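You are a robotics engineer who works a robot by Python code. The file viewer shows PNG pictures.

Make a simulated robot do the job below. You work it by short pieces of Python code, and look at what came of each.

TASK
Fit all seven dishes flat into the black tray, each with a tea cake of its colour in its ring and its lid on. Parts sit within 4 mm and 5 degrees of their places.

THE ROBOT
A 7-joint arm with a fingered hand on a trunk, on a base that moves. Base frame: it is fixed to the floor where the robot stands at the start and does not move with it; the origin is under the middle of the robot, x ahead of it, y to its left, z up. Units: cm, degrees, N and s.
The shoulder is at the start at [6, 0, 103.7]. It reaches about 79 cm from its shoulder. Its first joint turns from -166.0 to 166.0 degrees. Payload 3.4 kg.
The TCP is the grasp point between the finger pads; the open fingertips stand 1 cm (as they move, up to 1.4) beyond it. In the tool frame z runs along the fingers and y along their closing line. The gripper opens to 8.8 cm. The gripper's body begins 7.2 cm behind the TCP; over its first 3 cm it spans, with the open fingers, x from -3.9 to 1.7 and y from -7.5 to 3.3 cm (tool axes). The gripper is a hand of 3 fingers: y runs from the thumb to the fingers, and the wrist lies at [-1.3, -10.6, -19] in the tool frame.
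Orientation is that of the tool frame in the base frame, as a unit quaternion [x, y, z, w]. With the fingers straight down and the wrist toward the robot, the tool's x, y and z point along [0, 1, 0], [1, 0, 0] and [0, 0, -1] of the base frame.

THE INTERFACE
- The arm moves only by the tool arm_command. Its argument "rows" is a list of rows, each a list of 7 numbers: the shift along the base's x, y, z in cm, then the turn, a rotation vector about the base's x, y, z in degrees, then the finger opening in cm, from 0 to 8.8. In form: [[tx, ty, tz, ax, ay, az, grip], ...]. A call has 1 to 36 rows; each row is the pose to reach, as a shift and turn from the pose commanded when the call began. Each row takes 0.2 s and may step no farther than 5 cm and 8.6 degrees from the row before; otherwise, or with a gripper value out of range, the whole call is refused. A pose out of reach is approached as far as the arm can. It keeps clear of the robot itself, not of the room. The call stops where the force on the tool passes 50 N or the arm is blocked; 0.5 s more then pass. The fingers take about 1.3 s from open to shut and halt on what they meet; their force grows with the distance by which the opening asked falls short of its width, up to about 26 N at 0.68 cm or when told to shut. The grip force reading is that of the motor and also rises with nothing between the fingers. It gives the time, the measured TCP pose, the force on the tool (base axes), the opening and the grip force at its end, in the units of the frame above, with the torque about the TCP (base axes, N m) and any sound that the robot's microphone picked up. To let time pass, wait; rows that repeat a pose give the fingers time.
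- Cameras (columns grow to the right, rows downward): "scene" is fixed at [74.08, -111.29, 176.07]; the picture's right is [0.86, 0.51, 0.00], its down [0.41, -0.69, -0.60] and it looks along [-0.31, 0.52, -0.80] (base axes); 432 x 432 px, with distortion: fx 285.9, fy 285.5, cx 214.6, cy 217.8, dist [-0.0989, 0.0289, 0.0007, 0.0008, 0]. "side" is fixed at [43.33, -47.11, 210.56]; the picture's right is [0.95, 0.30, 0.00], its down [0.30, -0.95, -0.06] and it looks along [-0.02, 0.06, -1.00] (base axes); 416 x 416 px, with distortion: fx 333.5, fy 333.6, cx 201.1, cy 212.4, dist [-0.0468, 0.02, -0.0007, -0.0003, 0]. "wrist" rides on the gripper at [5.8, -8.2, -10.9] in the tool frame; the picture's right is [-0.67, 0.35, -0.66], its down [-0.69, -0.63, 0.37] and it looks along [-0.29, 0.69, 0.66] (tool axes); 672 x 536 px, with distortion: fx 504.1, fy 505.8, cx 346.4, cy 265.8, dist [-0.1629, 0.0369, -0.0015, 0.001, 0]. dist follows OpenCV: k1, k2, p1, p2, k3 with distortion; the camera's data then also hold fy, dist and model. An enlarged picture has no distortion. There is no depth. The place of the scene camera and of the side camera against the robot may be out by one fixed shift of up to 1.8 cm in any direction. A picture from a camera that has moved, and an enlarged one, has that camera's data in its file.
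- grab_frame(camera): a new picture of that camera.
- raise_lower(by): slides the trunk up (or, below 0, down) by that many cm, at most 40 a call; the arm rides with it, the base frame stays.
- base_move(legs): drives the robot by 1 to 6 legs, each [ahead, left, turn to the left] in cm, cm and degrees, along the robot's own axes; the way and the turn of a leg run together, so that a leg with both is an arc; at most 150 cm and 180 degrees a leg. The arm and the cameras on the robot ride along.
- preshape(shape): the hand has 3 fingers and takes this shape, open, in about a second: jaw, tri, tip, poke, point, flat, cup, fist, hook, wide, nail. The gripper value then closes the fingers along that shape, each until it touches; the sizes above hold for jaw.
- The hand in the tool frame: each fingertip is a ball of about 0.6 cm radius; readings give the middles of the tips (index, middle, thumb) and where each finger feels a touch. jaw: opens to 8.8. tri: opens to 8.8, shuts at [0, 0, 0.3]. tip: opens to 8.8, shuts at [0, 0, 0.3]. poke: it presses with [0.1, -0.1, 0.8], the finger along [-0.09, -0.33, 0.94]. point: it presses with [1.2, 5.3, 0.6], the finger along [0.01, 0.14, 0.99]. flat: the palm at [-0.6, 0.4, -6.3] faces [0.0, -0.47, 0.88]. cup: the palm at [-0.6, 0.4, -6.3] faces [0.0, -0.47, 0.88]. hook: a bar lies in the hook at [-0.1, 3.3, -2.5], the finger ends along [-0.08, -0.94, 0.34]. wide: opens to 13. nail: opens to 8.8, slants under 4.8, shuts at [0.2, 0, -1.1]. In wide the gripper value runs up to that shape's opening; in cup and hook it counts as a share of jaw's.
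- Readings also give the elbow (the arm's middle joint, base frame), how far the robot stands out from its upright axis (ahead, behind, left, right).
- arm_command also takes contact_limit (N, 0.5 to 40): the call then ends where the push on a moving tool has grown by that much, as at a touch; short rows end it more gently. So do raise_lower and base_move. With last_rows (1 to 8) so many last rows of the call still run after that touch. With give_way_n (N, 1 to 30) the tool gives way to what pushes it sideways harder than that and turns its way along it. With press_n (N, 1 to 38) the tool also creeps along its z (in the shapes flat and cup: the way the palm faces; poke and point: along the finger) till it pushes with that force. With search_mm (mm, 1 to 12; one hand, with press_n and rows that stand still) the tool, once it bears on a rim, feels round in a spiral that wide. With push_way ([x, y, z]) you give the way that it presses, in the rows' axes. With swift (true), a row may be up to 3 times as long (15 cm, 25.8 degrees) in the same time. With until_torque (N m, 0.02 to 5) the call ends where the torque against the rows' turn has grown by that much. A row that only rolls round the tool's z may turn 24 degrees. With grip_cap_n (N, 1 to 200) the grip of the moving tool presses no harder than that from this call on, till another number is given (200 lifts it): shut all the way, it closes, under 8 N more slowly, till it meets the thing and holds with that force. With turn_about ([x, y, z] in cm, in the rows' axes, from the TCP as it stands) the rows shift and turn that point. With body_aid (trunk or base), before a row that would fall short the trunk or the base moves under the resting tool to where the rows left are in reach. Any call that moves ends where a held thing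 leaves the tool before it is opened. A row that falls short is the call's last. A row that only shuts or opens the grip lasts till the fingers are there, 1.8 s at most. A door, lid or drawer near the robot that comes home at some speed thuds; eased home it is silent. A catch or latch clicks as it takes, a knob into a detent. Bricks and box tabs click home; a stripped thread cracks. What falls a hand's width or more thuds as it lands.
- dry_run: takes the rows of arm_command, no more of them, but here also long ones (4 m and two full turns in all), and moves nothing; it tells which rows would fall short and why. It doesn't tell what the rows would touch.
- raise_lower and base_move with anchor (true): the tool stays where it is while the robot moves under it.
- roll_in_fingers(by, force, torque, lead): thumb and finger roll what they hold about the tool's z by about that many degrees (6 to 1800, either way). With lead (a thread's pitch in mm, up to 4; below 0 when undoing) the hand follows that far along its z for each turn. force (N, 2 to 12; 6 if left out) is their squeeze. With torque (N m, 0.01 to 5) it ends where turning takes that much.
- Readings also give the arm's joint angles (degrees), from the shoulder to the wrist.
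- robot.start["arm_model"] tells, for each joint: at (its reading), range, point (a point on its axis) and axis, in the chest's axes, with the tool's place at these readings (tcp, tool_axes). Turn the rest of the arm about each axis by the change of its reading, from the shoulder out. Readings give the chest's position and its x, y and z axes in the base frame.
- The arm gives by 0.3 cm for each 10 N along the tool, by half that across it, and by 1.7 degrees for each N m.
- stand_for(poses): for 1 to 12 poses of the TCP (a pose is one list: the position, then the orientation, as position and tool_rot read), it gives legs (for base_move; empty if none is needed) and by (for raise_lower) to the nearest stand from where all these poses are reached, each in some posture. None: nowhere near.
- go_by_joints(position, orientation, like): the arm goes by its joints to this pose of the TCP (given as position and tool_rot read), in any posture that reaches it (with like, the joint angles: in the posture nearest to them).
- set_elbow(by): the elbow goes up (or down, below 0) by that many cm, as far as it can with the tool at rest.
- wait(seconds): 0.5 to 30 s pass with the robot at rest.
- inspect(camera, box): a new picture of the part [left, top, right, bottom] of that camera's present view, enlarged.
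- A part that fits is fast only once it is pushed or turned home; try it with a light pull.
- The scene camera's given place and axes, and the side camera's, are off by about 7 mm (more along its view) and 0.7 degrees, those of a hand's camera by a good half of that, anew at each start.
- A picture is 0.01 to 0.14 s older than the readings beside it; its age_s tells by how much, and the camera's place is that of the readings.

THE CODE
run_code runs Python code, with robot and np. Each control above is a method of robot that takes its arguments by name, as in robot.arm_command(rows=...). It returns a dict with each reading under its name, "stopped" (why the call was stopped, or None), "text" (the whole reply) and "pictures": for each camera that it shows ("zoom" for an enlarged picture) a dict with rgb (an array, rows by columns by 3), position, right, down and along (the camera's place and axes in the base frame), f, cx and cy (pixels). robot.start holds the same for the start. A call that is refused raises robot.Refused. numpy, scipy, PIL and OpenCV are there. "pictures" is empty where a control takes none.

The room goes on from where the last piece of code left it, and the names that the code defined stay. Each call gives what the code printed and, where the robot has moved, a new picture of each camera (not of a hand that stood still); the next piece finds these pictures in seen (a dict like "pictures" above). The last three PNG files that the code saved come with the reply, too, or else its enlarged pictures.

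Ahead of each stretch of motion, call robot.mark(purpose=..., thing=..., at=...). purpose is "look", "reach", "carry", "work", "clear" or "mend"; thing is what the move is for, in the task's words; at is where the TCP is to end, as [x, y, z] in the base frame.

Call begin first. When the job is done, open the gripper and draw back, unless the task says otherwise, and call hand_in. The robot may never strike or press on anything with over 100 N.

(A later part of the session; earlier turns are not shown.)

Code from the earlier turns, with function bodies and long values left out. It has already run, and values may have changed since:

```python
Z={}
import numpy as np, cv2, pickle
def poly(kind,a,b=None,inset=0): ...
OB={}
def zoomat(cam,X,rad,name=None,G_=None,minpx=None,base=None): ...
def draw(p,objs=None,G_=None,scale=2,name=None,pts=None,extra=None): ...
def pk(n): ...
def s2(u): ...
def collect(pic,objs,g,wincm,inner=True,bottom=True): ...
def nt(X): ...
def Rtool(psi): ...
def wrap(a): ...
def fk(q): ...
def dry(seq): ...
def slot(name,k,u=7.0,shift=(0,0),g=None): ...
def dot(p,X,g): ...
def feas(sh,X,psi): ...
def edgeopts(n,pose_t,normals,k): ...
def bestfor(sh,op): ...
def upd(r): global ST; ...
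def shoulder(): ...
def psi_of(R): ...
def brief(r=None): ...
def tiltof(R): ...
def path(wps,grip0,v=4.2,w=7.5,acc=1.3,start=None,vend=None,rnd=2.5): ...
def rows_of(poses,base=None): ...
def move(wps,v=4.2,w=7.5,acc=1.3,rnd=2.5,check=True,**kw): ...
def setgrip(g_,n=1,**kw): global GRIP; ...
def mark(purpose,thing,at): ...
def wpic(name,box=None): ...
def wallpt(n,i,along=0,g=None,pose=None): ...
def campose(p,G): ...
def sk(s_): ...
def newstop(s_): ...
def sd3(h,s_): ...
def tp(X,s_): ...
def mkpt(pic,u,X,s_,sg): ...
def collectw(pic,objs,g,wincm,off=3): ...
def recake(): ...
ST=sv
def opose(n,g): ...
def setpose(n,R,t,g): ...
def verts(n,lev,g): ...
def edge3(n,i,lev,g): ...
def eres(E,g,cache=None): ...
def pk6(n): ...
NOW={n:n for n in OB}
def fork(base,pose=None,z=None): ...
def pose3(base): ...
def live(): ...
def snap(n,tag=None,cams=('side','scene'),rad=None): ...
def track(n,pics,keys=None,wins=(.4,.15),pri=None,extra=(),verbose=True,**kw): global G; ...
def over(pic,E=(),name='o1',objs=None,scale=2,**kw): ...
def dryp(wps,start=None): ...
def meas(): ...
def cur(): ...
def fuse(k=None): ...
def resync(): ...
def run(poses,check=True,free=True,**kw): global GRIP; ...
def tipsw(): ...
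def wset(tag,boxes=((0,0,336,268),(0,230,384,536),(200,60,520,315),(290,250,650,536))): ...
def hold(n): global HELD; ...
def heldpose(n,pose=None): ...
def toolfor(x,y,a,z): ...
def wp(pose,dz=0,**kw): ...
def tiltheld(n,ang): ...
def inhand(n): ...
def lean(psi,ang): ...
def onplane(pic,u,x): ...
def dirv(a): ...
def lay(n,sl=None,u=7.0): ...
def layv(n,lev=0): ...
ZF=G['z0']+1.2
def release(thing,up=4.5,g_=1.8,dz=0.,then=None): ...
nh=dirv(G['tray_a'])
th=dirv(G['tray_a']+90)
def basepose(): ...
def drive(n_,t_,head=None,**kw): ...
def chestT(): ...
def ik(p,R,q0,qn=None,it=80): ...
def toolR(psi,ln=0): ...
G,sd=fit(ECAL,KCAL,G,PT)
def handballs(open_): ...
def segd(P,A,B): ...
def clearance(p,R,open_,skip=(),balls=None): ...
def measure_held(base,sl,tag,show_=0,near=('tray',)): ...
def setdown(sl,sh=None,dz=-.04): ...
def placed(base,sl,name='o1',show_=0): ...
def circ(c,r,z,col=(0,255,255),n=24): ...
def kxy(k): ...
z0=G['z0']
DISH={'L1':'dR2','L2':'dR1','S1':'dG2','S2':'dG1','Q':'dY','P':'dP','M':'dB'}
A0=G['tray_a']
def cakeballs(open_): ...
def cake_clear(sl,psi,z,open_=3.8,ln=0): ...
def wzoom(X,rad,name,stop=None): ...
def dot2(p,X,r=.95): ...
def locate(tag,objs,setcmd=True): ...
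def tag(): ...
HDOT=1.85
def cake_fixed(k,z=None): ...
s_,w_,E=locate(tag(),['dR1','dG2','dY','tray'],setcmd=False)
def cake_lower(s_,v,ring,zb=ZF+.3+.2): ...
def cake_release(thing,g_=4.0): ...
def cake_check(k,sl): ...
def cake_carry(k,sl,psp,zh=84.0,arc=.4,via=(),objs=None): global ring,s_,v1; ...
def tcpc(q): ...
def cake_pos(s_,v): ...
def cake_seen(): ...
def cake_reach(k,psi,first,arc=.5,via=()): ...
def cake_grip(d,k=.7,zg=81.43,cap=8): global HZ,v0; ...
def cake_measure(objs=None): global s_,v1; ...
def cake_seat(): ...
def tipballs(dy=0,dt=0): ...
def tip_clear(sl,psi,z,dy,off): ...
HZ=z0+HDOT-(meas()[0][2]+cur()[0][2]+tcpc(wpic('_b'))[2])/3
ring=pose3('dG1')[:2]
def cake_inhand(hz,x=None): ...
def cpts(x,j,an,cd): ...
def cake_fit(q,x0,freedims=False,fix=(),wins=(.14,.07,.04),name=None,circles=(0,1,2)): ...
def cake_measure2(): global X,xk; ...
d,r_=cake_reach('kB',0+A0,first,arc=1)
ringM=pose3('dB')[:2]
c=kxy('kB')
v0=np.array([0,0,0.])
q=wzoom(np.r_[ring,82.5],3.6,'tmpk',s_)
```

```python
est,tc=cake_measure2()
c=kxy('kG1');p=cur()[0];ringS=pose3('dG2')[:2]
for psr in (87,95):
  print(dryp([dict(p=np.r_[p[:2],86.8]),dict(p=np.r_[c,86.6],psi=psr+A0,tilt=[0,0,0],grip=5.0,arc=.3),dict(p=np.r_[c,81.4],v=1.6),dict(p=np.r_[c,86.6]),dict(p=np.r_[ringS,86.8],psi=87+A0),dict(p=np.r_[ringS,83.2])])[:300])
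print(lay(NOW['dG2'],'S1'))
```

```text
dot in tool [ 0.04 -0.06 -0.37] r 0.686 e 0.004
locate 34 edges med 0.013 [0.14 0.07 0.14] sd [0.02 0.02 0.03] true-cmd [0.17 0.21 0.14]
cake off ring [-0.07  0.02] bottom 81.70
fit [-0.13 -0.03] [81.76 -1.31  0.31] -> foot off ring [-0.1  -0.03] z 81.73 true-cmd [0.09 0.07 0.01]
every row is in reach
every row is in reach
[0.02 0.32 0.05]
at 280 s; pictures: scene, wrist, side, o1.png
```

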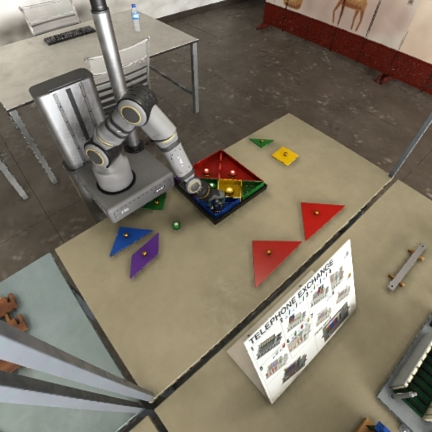

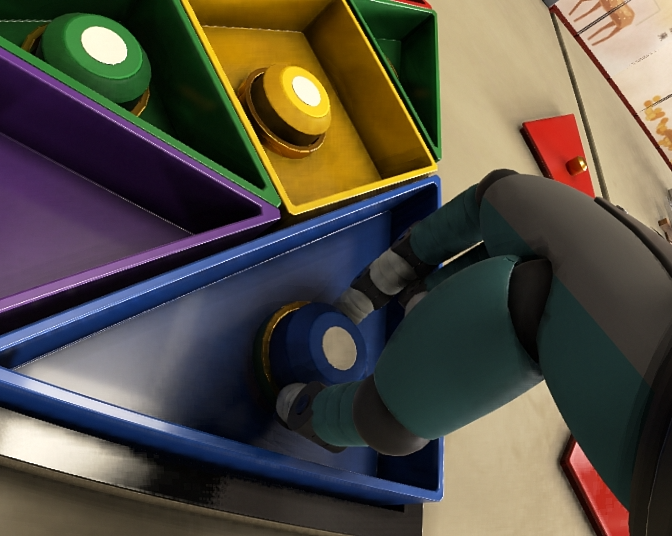

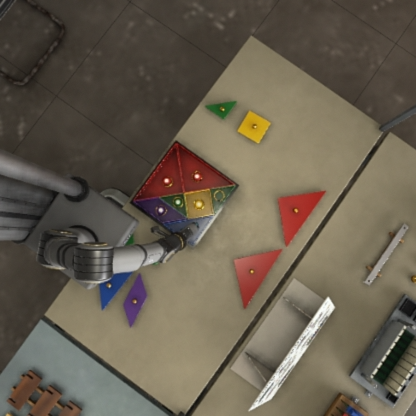

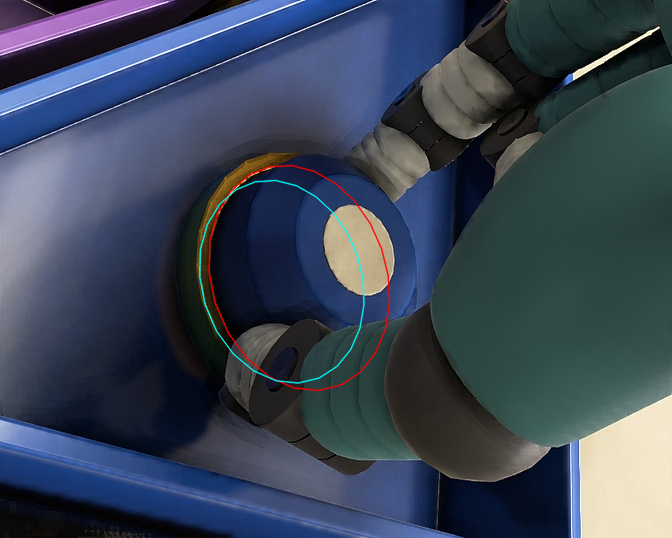

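```python
first=cake_release('blue tea cake',3.8)
k='kG1';psi=87+A0
cs=cake_fixed(k)
if cs:
    c=np.mean(cs,0);print(k,'moved by',c-kxy(k));G[k+'_x'],G[k+'_y']=c
c=kxy(k)-toolR(psi).apply([.58,0,0])[:2]
mark('reach','green tea cake',np.r_[c,81.45])
move(first+[dict(p=np.r_[c,86.6],psi=psi,tilt=[0,0,0],grip=5.0,arc=.3),dict(p=np.r_[c,83.2],v=1.6)],v=4,acc=1,rnd=2.2)
def cake_seen(xoff=0):
    s_=newstop('p'+tag());X=np.r_[(meas()[0]+meas()[1].apply([xoff,0,0]))[:2],z0+HDOT];q=wzoom(X,3,'tmpk',s_);p=tcpc(q)
    X[2]+=p[2]-(p[2]+meas()[0][2]+cur()[0][2])/3
    cw,r_,e=dot2(q,X);d=cw-p[:2];print('cake from TCP',d,'in tool',meas()[1].inv().apply(np.r_[d,0]),'r %.3f e %.3f'%(r_,e));return d,r_
d,r_=cake_seen(.58)
cake_check('kB','M')
```

```text
reading-cmd [ 0.03  0.12 -0.01]
kG1 moved by [-0.03  0.01]
  reading-cmd [-0.08 -0.17 -0.22]
t 284.4 pos [29.27, -62.67, 82.98] psi 69.02 zaxis [0.  0.1] F [0.2, 0.3, 0.3] T [0.01, -0.01, 0.02] grip 4.97 0.2 stop None
  q [1.1, 29.7, -2.2, 141.1, -100.5, -39.0, 14.8] tips [[-0.09, 3.03, 0.31], [-0.72, -0.31, -4.04], [0.07, -3.07, 0.31]] chest [-1.78, -62.9, 111.0]
   {"joints allow a turn about the tool's z of": [10.0, -230.0]}
cake from TCP [-0.51  0.33] in tool [0.59 0.12 0.  ] r 0.692 e 0.004
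  kB side off ring [-0.09 -0.02] r 0.68 e 0.015
  kB scene off ring [-0.15  0.07] r 0.66 e 0.014
at 284 s; pictures: scene, wrist, side, o3.png
```

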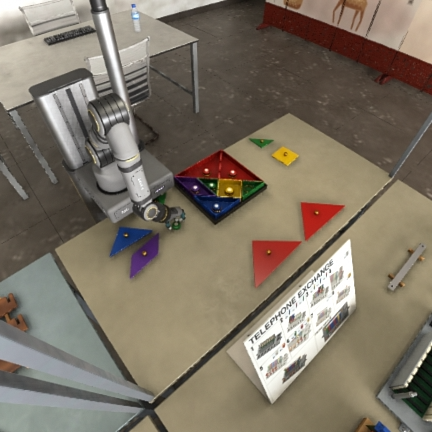

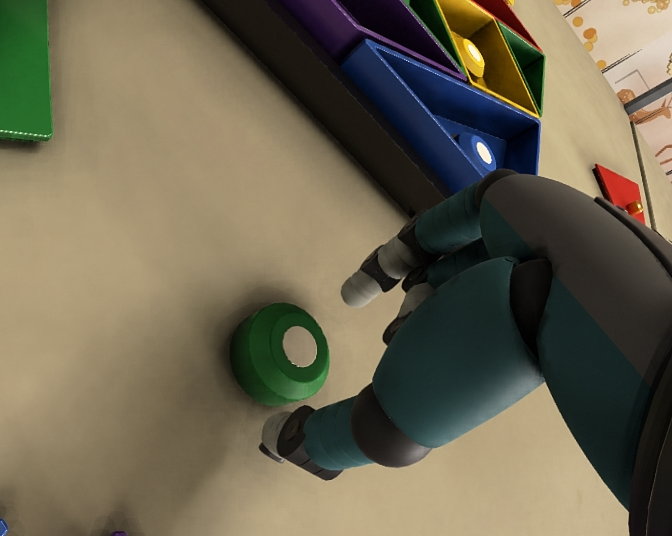

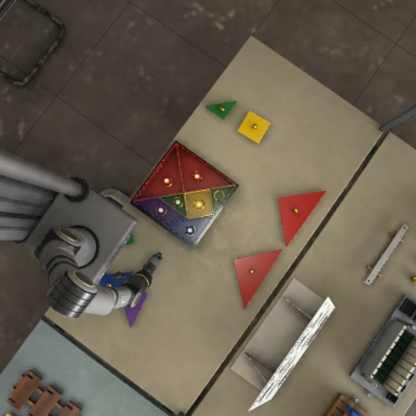

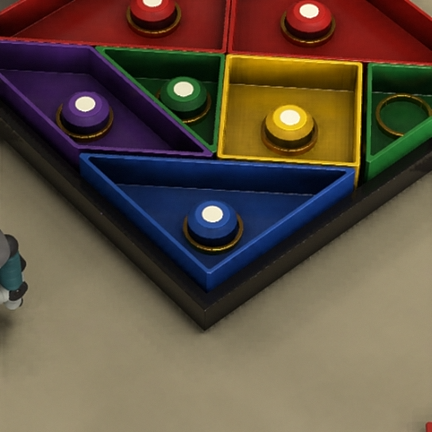

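```python
p,R=cur();zt=(meas()[0][2]+p[2]+tcpc(Z['tmpk'])[2])/3;print(zt)
move([dict(p=p+R.apply([0,.07,0])+[0,0,81.45-zt],grip=4.4)],v=.9,acc=.5)
d,r_=cake_seen(.58);v=meas()[1].inv().apply(np.r_[d,0])
if .42<v[0]<.68 and abs(v[1])<.4:
    setgrip(0,2,grip_cap_n=6)
    HZ=z0+HDOT-(meas()[0][2]+cur()[0][2]+tcpc(wpic('_b'))[2])/3;v0=cake_inhand(HZ,.65);print(HZ)
```

```text
83.0203466758189
  reading-cmd [0.03 0.18 0.  ]
t 285.4 pos [29.39, -62.28, 81.6] psi 69.02 zaxis [0.  0.1] F [0.3, -0.4, 0.5] T [-0.03, 0.0, 0.01] grip 4.43 0.0 stop None
  q [1.6, 33.2, -1.2, 140.1, -97.0, -38.1, 10.8] tips [[0.01, 2.77, 0.42], [-0.72, -0.31, -4.04], [0.0, -2.94, 0.32]] chest [-1.78, -62.9, 111.0]
   {"joints allow a turn about the tool's z of": [10.0, -230.0]}
cake from TCP [-0.49  0.08] in tool [ 0.48 -0.1  -0.  ] r 0.694 e 0.004
t 287.1 pos [29.4, -62.27, 81.59] psi 69.02 zaxis [0.1 0.1] F [0.3, 1.0, -0.4] T [0.0, 0.01, -0.01] grip 2.72 5.6 stop None
  q [1.6, 33.3, -1.2, 140.1, -96.9, -38.1, 10.7] tips [[-0.02, 1.76, 0.33], [-0.69, -0.28, -4.57], [0.0, -2.2, 0.31]] chest [-1.78, -62.9, 111.0]
   {'mean force': [0.18, -0.03, 0.0], 'touch': [[0.13, 1.43, 0.29], None, [-0.07, -1.77, 0.27]], "joints allow a turn about the tool's z of": [10.0, -230.0]}
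dot in tool [ 0.59 -0.12 -0.35] r 0.698 e 0.004
0.2785908299774178
at 287 s; pictures: scene, wrist, side, 755_zoom.png, 759_zoom.png
```

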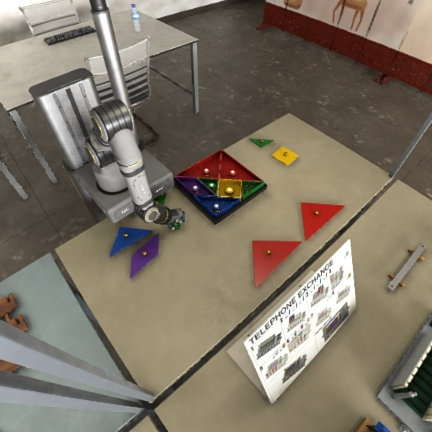

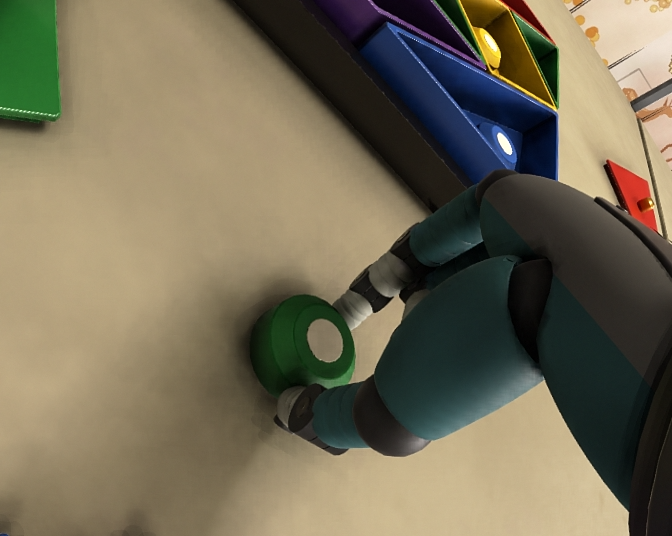

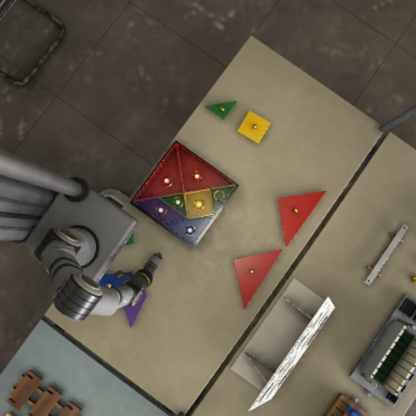

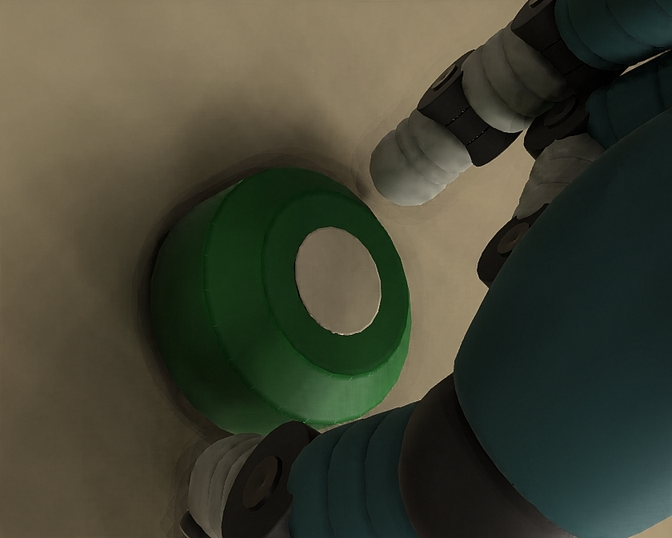

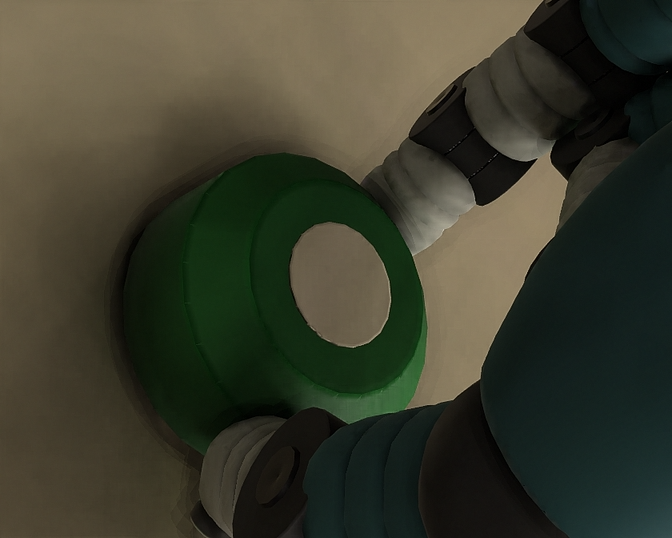

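```python
ring=pose3('dG2')[:2];psp=87+A0;off=toolR(psp).apply(v0*[1,1,0])[:2]
mark('carry','green tea cake',np.r_[ring-off,83.35]);p=cur()[0]
move([dict(p=p+[0,0,5.6]),dict(p=np.r_[ring-off,87.1],psi=psp,arc=0),dict(p=np.r_[ring-off,84.75],v=1.2)],v=3.4,acc=.7,rnd=2.0)
est,tc=cake_measure2()
```

```text
reading-cmd [-0.01 -0.11  0.04]
t 291.2 pos [45.34, -31.49, 84.79] psi 69.02 zaxis [0. 0.] F [0.2, 0.6, -0.7] T [0.01, 0.02, 0.0] grip 2.79 6.5 stop None
  q [-44.9, 50.1, 2.9, 89.5, -115.9, -22.8, 83.7] tips [[-0.05, 1.92, 0.28], [-0.64, -0.2, -4.92], [-0.04, -2.22, 0.17]] chest [-1.75, -62.82, 111.0]
   {'touch': [[0.03, 1.48, 0.28], None, [0.12, -1.69, 0.19]], "joints allow a turn about the tool's z of": [140.0, -60.0]}
dot in tool [ 0.62 -0.07 -0.35] r 0.698 e 0.006
locate 17 edges med 0.016 [ 0.07 -0.04  0.08] sd [0.03 0.03 0.04] true-cmd [ 0.06 -0.13  0.12]
cake off ring [ 0.08 -0.04] bottom 83.19
fit [ 0.07 -0.09] [83.25 -0.76 -0.89] -> foot off ring [ 0.09 -0.08] z 83.22 true-cmd [ 0.09 -0.08 -0.06]
at 291 s; pictures: scene, wrist, side, o1.png
```

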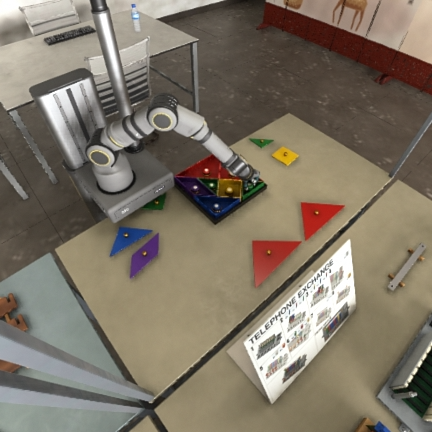

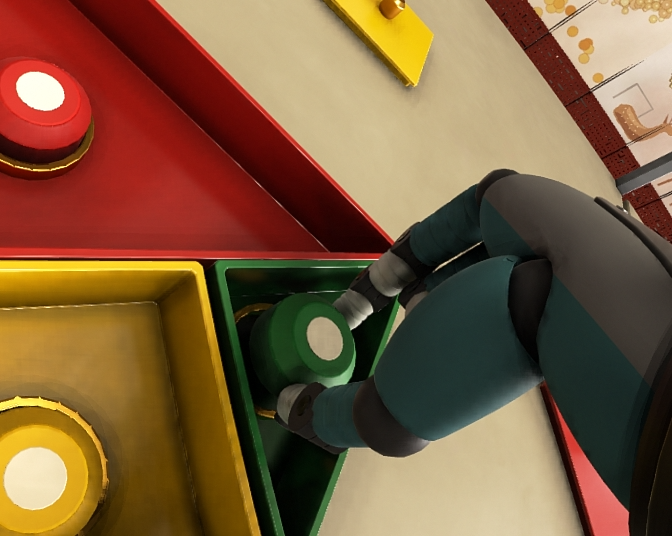

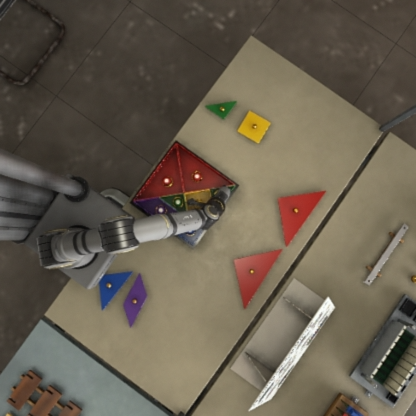

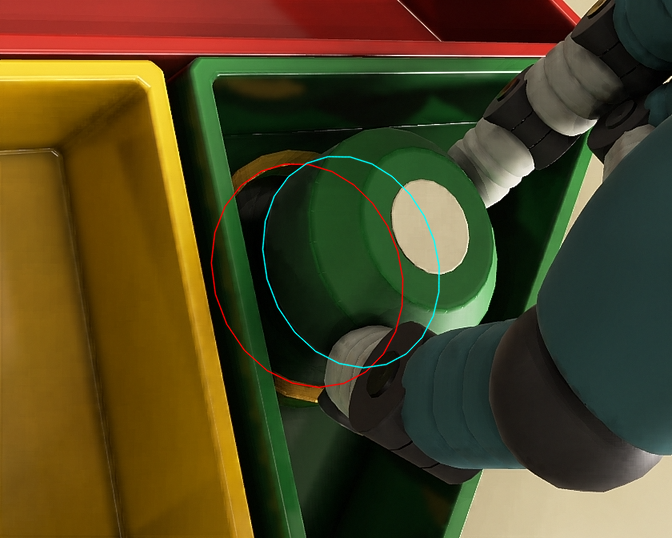

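```python
p=cur()[0];dd=np.r_[(ring-est[:2])*.7,82.42-est[2]]
move([dict(p=p+dd)],v=.45,acc=.25,contact_limit=3.5)
est,tc=cake_measure2()
```

```text
reading-cmd [-0.12 -0.07  0.02]
t 292.3 pos [45.16, -31.42, 83.97] psi 69.02 zaxis [ 0.1 -0. ] F [-0.6, -0.3, 0.8] T [-0.03, 0.0, 0.0] grip 2.79 5.9 stop None
  q [-44.5, 51.2, 3.7, 89.3, -115.0, -22.0, 82.2] tips [[-0.05, 1.92, 0.28], [-0.64, -0.2, -4.92], [-0.07, -2.09, 0.19]] chest [-1.75, -62.83, 111.0]
   {'touch': [[0.1, 1.57, 0.32], None, [0.11, -1.68, 0.15]], "joints allow a turn about the tool's z of": [140.0, -60.0]}
dot in tool [ 0.65 -0.07 -0.34] r 0.697 e 0.005
locate 17 edges med 0.013 [ 0.12  0.07 -0.01] sd [0.03 0.03 0.04] true-cmd [0.01 0.01 0.  ]
cake off ring [-0.09  0.06] bottom 82.49
fit [-0.16 -0.07] [82.64 -1.2  -0.9 ] -> foot off ring [-0.11 -0.02] z 82.56 true-cmd [ 0.03 -0.04  0.05]
at 292 s; pictures: scene, wrist, side, o1.png
```

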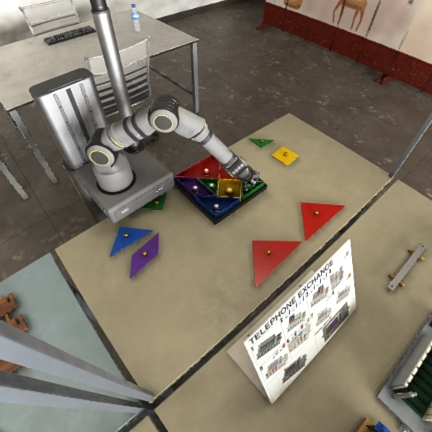

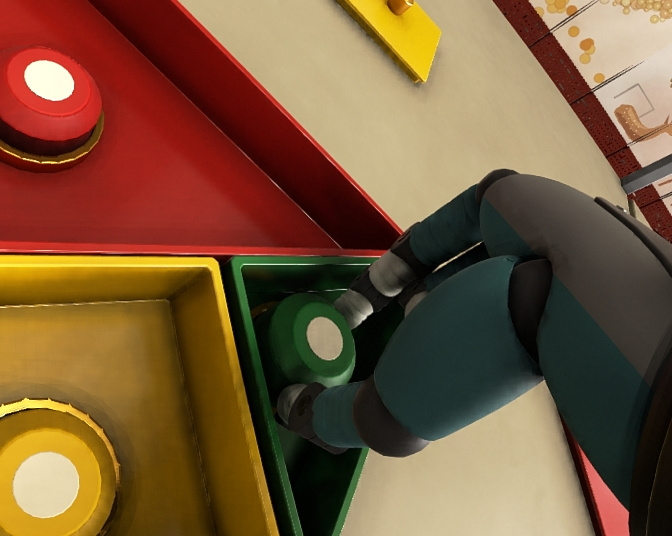

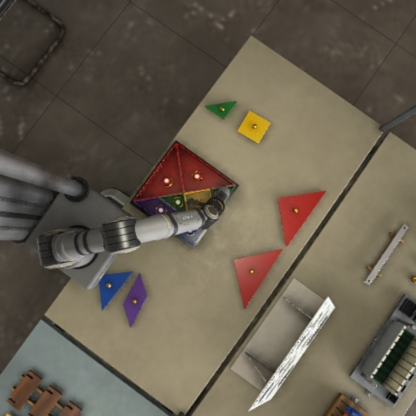

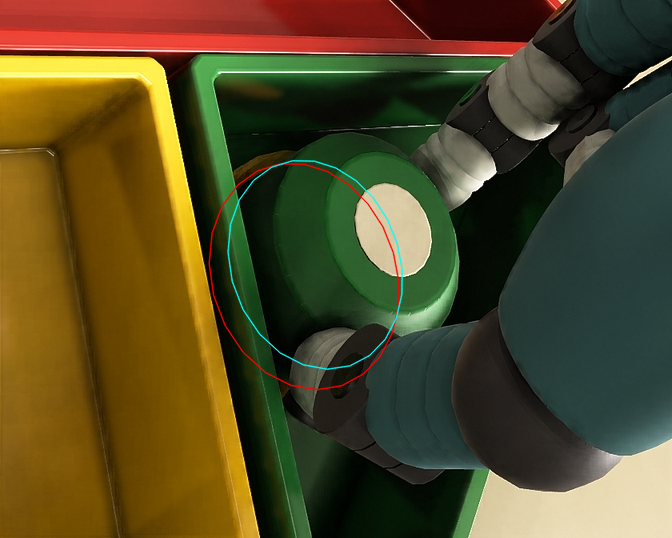

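```python
p=cur()[0];dd=np.r_[.07,-.02,-.66]
move([dict(p=p+dd*[1,1,.25]),dict(p=p+dd)],v=.35,acc=.25,rnd=0,contact_limit=3)
est,tc=cake_measure2()
n=fork('dG2');s2,w2=wset(tag())
ex=sum([collectw(p,[NOW[b] for b in ['dY','dR1','tray']],G,.2) for p in w2],[])
E=track(n,w2+snap(n),pk(n)+sk(s2),wins=(.25,.12),extra=ex);print(lay(n,'S1'))
```

```text
reading-cmd [-0.    0.06  0.02]
t 293.4 pos [45.33, -31.32, 83.32] psi 69.02 zaxis [ 0.1 -0. ] F [0.2, 0.0, 0.1] T [0.02, 0.01, 0.01] grip 2.76 5.4 stop None
  q [-44.3, 52.5, 4.2, 88.5, -114.4, -21.4, 81.3] tips [[0.0, 1.73, 0.33], [-0.64, -0.2, -4.92], [0.0, -2.12, 0.19]] chest [-1.75, -62.85, 111.0]
   {'touch': [[0.14, 1.55, 0.33], None, [-0.02, -1.72, 0.14]], "joints allow a turn about the tool's z of": [140.0, -60.0]}
dot in tool [ 0.6  -0.08 -0.34] r 0.697 e 0.007
locate 19 edges med 0.016 [-0.05  0.    0.  ] sd [0.03 0.03 0.04] true-cmd [-0.05  0.05  0.02]
cake off ring [-0.02  0.14] bottom 81.78
fit [-0.1   0.02] [81.92 -1.24 -1.11] -> foot off ring [-0.04  0.06] z 81.85 true-cmd [-0.01  0.09 -0.01]
dG2v101 edges 24 med 0.010 max 0.053 | dG2v101_x 44.78(0.02); dG2v101_y -31.28(0.03); dG2v101_a 72.10(0.23); p98_dx -0.03(0.03); p98_dy 0.00(0.03); p98_dz 0.01(0.04); p98_ax 0.01(0.06); p98_ay 0.01(0.06); p98_az -0.01(0.06)
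[0.05 0.34 0.1 ]
at 293 s; pictures: scene, wrist, side, o1.png
```

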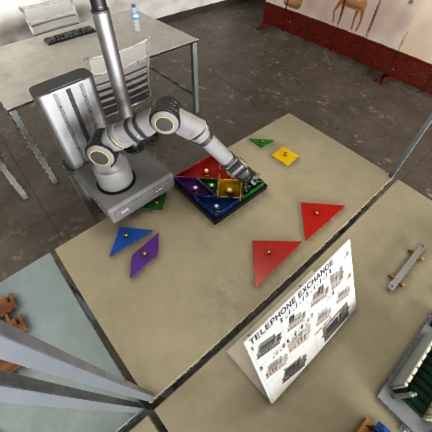

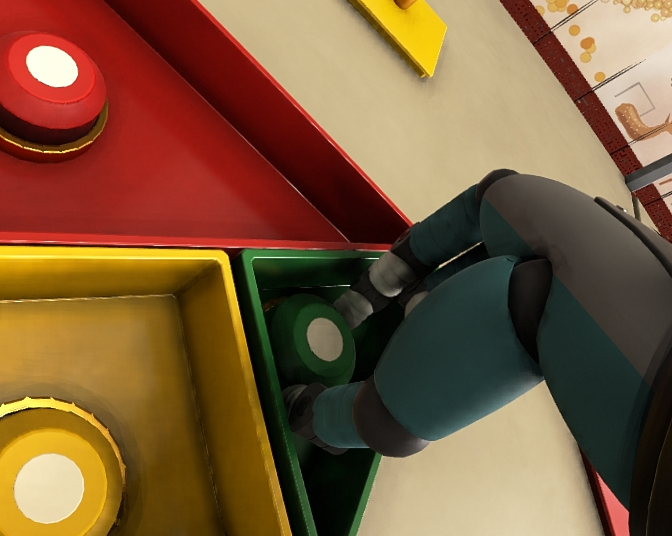

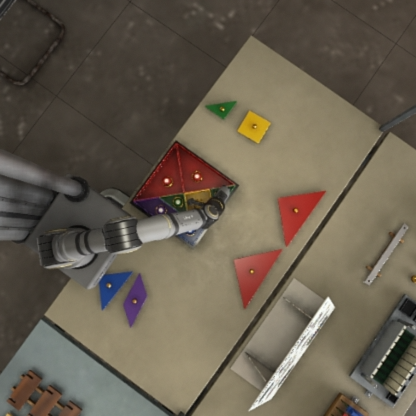

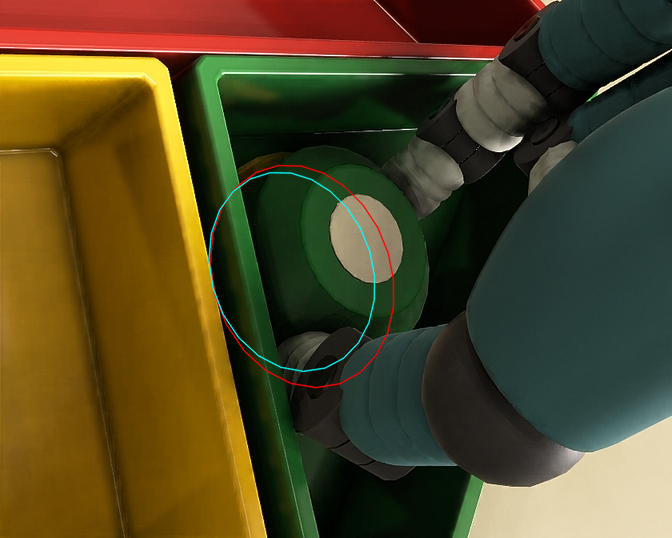

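```python
p=cur()[0];dd=np.r_[-.34*th-.02*nh,-.05]
mark('work','small green dish',p+dd)
move([dict(p=p+dd)],v=.2,acc=.2,contact_limit=3)
n=fork('dG2');s2,w2=wset(tag())
ex=sum([collectw(p,[NOW[b] for b in ['dY','dR1','tray']],G,.2) for p in w2],[])
E=track(n,w2+snap(n),pk(n)+sk(s2),wins=(.3,.12),extra=ex);print(lay(n,'S1'))
ring=pose3('dG2')[:2];est,tc=cake_measure2()
```

```text
reading-cmd [-0.06  0.21  0.01]
t 294.2 pos [45.15, -31.48, 83.26] psi 69.02 zaxis [ 0.1 -0. ] F [0.2, 0.8, 0.2] T [0.01, 0.01, -0.02] grip 2.69 5.9 stop None
  q [-43.6, 52.1, 4.7, 89.4, -113.8, -21.1, 80.1] tips [[0.0, 1.73, 0.33], [-0.64, -0.2, -4.92], [-0.04, -2.24, 0.26]] chest [-1.75, -62.83, 111.0]
   {'touch': [[0.05, 1.54, 0.3], None, [0.04, -1.67, 0.27]], "joints allow a turn about the tool's z of": [140.0, -60.0]}
dG2v103 edges 25 med 0.017 max 0.216 | dG2v103_x 44.66(0.02); dG2v103_y -31.36(0.03); dG2v103_a 72.04(0.23); p99_dx 0.11(0.03); p99_dy 0.03(0.03); p99_dz 0.09(0.04); p99_ax 0.02(0.06); p99_ay -0.01(0.06); p99_az -0.01(0.06)
[-0.04  0.22  0.04]
dot in tool [ 0.67 -0.16 -0.39] r 0.703 e 0.009
locate 18 edges med 0.013 [0.12 0.03 0.1 ] sd [0.03 0.03 0.03] true-cmd [0.07 0.21 0.11]
cake off ring [-0.15 -0.12] bottom 81.74
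fit [-0.14 -0.19] [81.83 -0.78 -2.27] -> foot off ring [-0.11 -0.17] z 81.79 true-cmd [-0.01  0.08 -0.05]
at 294 s; pictures: scene, wrist, side, o1.png
```

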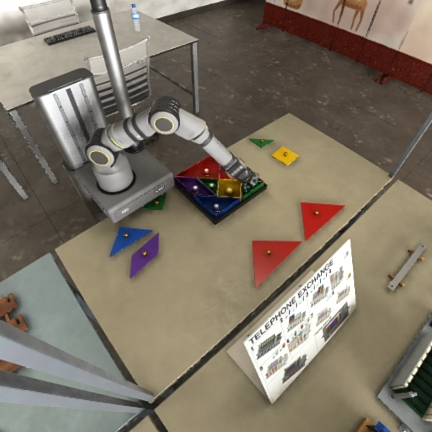

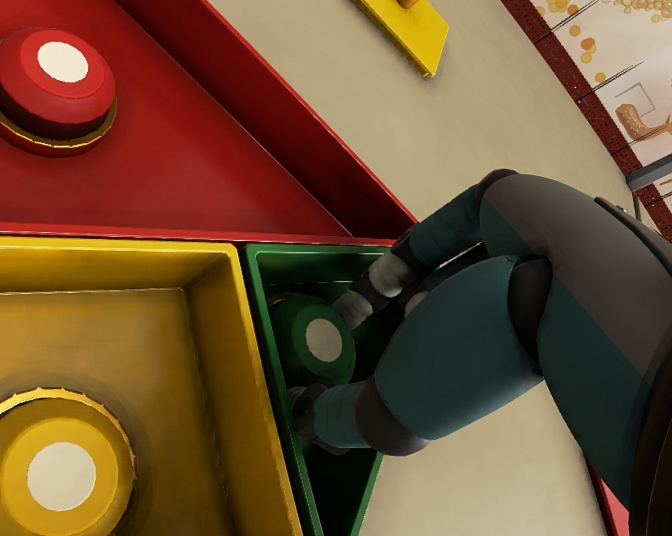

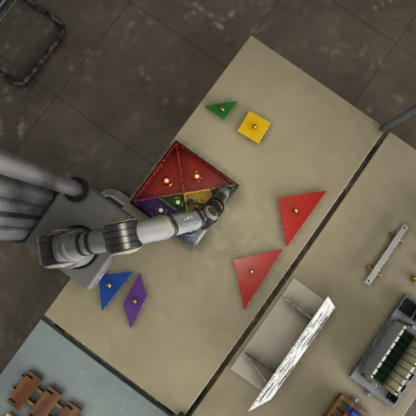

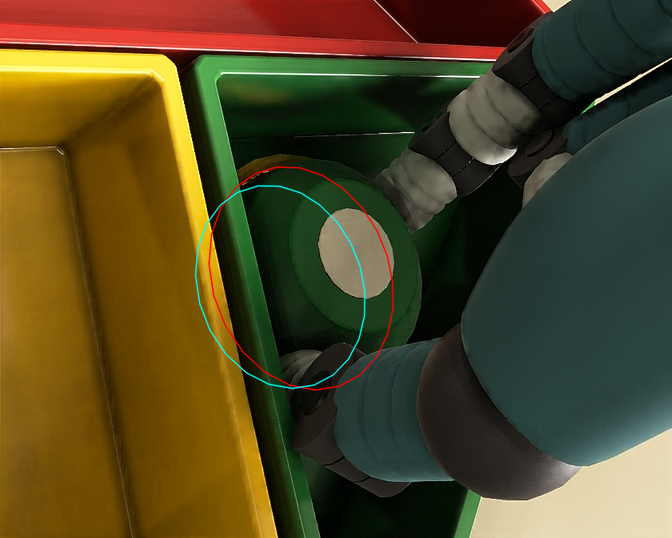

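```python
for l in ['lR2','lR1','lP','lB','lY','lG1']:
    old=pose3(l);n=fork(l);pics=snap(n);E=track(n,pics,wins=(.4,.15),verbose=False);print(l,len(E),pose3(l)-old,nt(pose3(l)[:2]),wrap(pose3(l)[2]-A0))
print({k:round(G[k],3) for k in ['hL','tL','lidgrow','hD','wD','z0']})
c=pose3('lR2')[:2];p=cur()[0];tg=pose3(DISH['L1'])
for pr in (7,15,25):
    dps=(tg[2]-pose3('lR2')[2])%360
    print(pr,dps,dryp([dict(p=np.r_[p[:2],86.8]),dict(p=np.r_[c,86.6],psi=pr+A0),dict(p=np.r_[c,82]),dict(p=np.r_[c,87.5]),dict(p=np.r_[tg[:2]+8*nh,87.5],dpsi=dps),dict(p=np.r_[tg[:2],87.5]),dict(p=np.r_[tg[:2],85.8])])[:400])
```

```text
lR2 6 [-0.02 -0.01 -0.04] [ 79.01 -32.07] 92.90220970254
lR1 5 [-0.02 -0.01  0.06] [79.18 -3.3 ] 89.65391555631834
lP 8 [0.01 0.   0.03] [ 49.64 -66.97] -81.26394402887699
lB 6 [ 0.01 -0.   -0.04] [ 38.26 -68.04] 87.81537147289316
lY 7 [ 0.01 -0.    0.01] [47.48 14.31] 5.1474288897521205
lG1 5 [0.   0.   0.03] [33.42 12.58] -135.01219771206704
{'hL': 0.784, 'tL': 0.3, 'lidgrow': -0.045, 'hD': 3.098, 'wD': 0.288, 'z0': 80.027}
7 177.093231144495 every row is in reach
15 177.093231144495 every row is in reach
25 177.093231144495 every row is in reach
at 294 s; pictures: scene, wrist, side, 826_zoom.png, 827_zoom.png, 828_zoom.png
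```

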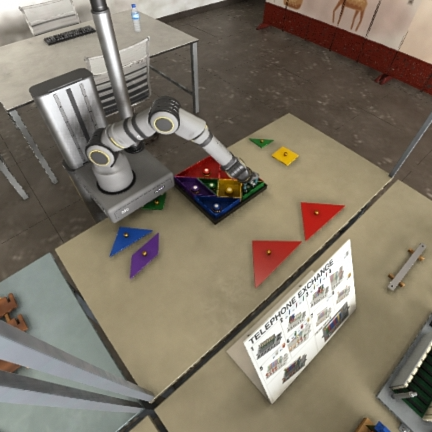

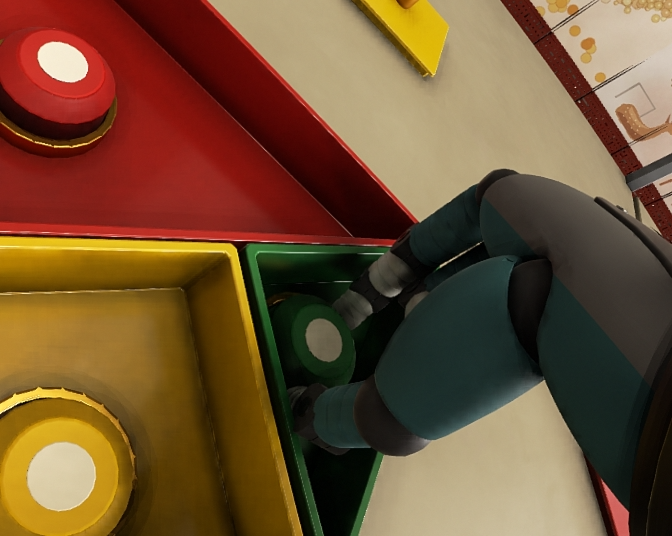

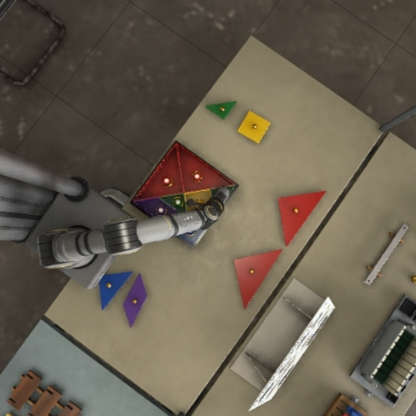

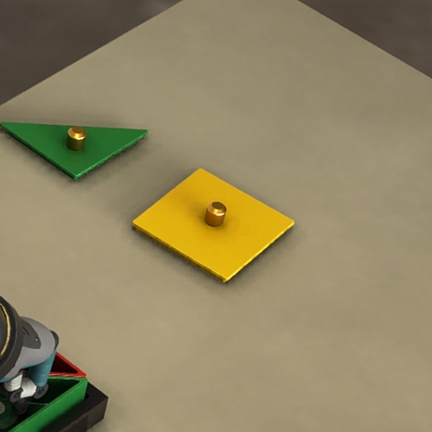

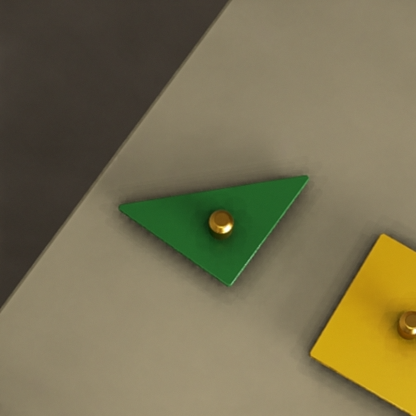

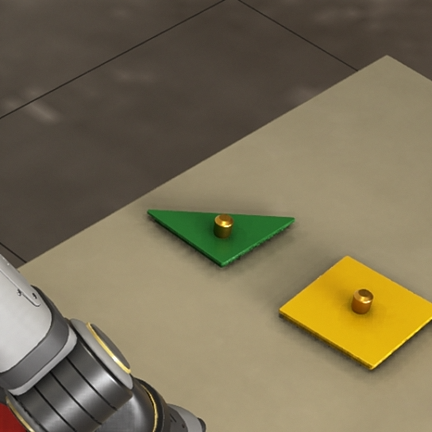

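```python
first=cake_release('green tea cake',3.3);first[0]['grip']=3.3
KX=-.2
psi=7+A0;c=pose3('lR2')[:2]-toolR(psi).apply([KX,0,0])[:2]
mark('reach','red lid',np.r_[c,82.0])
move(first+[dict(p=np.r_[c,86.8],psi=psi,tilt=[0,0,0],grip=5.0),dict(p=np.r_[c,84.6],v=1.6)],v=4,acc=.8,rnd=2.0)
upd(robot.preshape(shape='jaw'));GRIP=8.8;brief()
cake_check('kG1','S1')
s_,w_,E=locate(tag(),['lR2'],setcmd=False)
over(w_[2],E,'o1',scale=1)
```

```text
reading-cmd [-0.03  0.16  0.03]
  reading-cmd [-0.01  0.03 -0.11]
t 299.1 pos [65.26, -54.7, 84.49] psi -11.03 zaxis [-0.2  0.1] F [-0.2, 0.8, -1.0] T [0.0, 0.02, 0.0] grip 4.91 0.1 stop None
  q [-59.6, 82.8, -64.2, 63.0, -104.2, -34.2, 172.7] tips [[-0.02, 2.95, 0.28], [-0.72, -0.3, -3.89], [-0.02, -3.13, 0.3]] chest [-1.73, -62.93, 110.97]
   {"joints allow a turn about the tool's z of": [0.0, -70.0]}
t 300.0 pos [65.26, -54.7, 84.49] psi -11.03 zaxis [-0.2  0.1] F [0.3, -0.5, -0.2] T [-0.02, 0.04, -0.01] grip 8.3 0.2 stop None
  q [-59.6, 82.8, -64.1, 63.1, -104.2, -34.1, 172.6] tips [[0.48, 4.82, 0.21], [-0.9, 4.3, 0.4], [-0.06, -4.88, 0.11]] chest [-1.73, -62.93, 110.97]
  kG1 side off ring [-0.12 -0.1 ] r 0.66 e 0.013
  kG1 scene off ring [-0.11 -0.2 ] r 1.00 e 0.059
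locate 8 edges med 0.011 [-0.01  0.11 -0.02] sd [0.03 0.03 0.04] true-cmd [-0.02  0.13 -0.12]
at 300 s; pictures: scene, wrist, side, o3.png, o1.png
```

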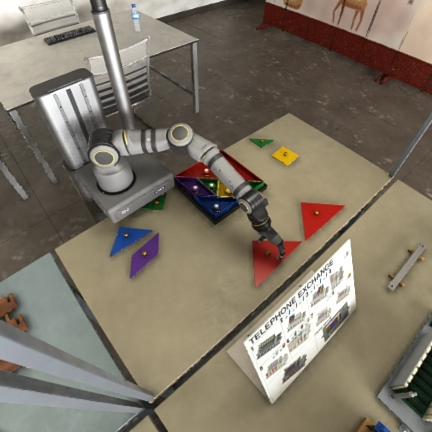

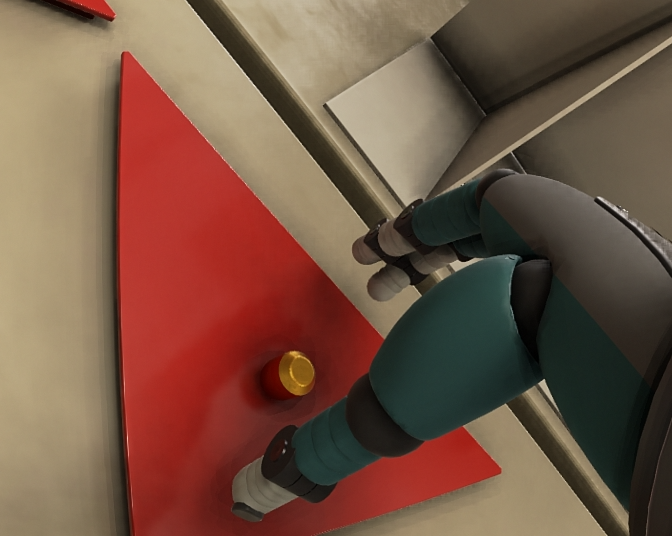

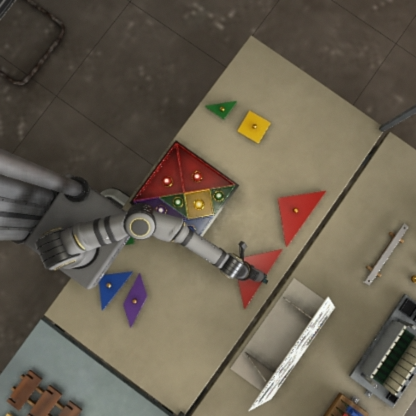

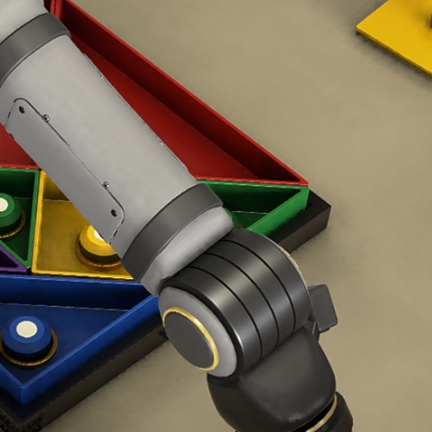

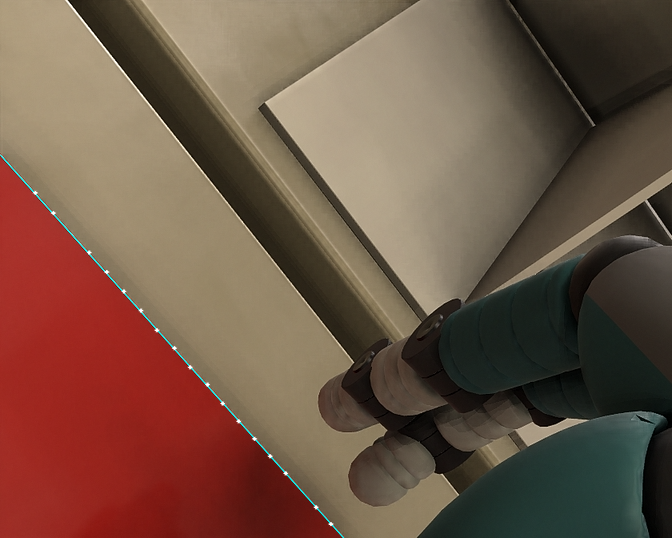

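```python
kn=pose3('lR2')[:2]
q=wzoom(np.r_[kn,81.7],2.0,'tmpk',s_);draw(q,[],name='o1',scale=1,extra=circ(kn,.8,z0+.78,(0,255,255))+circ(kn,.8,z0+2.2,(0,255,255))+circ(kn,.55,z0+2.5,(0,255,0)))
q=wpic('tmp2',(20,0,132,89));q['stop']=s_
def plugv(n,ins,z):
    typ,kind=OB[n];V=poly(kind,G['a'+kind],G.get('b'+kind),ins);R,t=opose(n,G);return np.c_[V,np.full(len(V),z)]@R.T+t
def pl(V,col):return [(V[i],V[(i+1)%len(V)],col) for i in range(len(V))]
n=NOW['lR1']
draw(q,[],name='o2',scale=2,extra=pl(plugv(n,.45,0),(0,255,0))+pl(verts(n,0,G),(0,255,255))+pl(verts(n,1,G),(255,255,0)))
q=zoomat('side',np.r_[pose3('dG2')[:2],83],6,'_s');draw(q,[],name='o3',scale=2)
```

```text
at 300 s; pictures: o1.png, o2.png, o3.png
```

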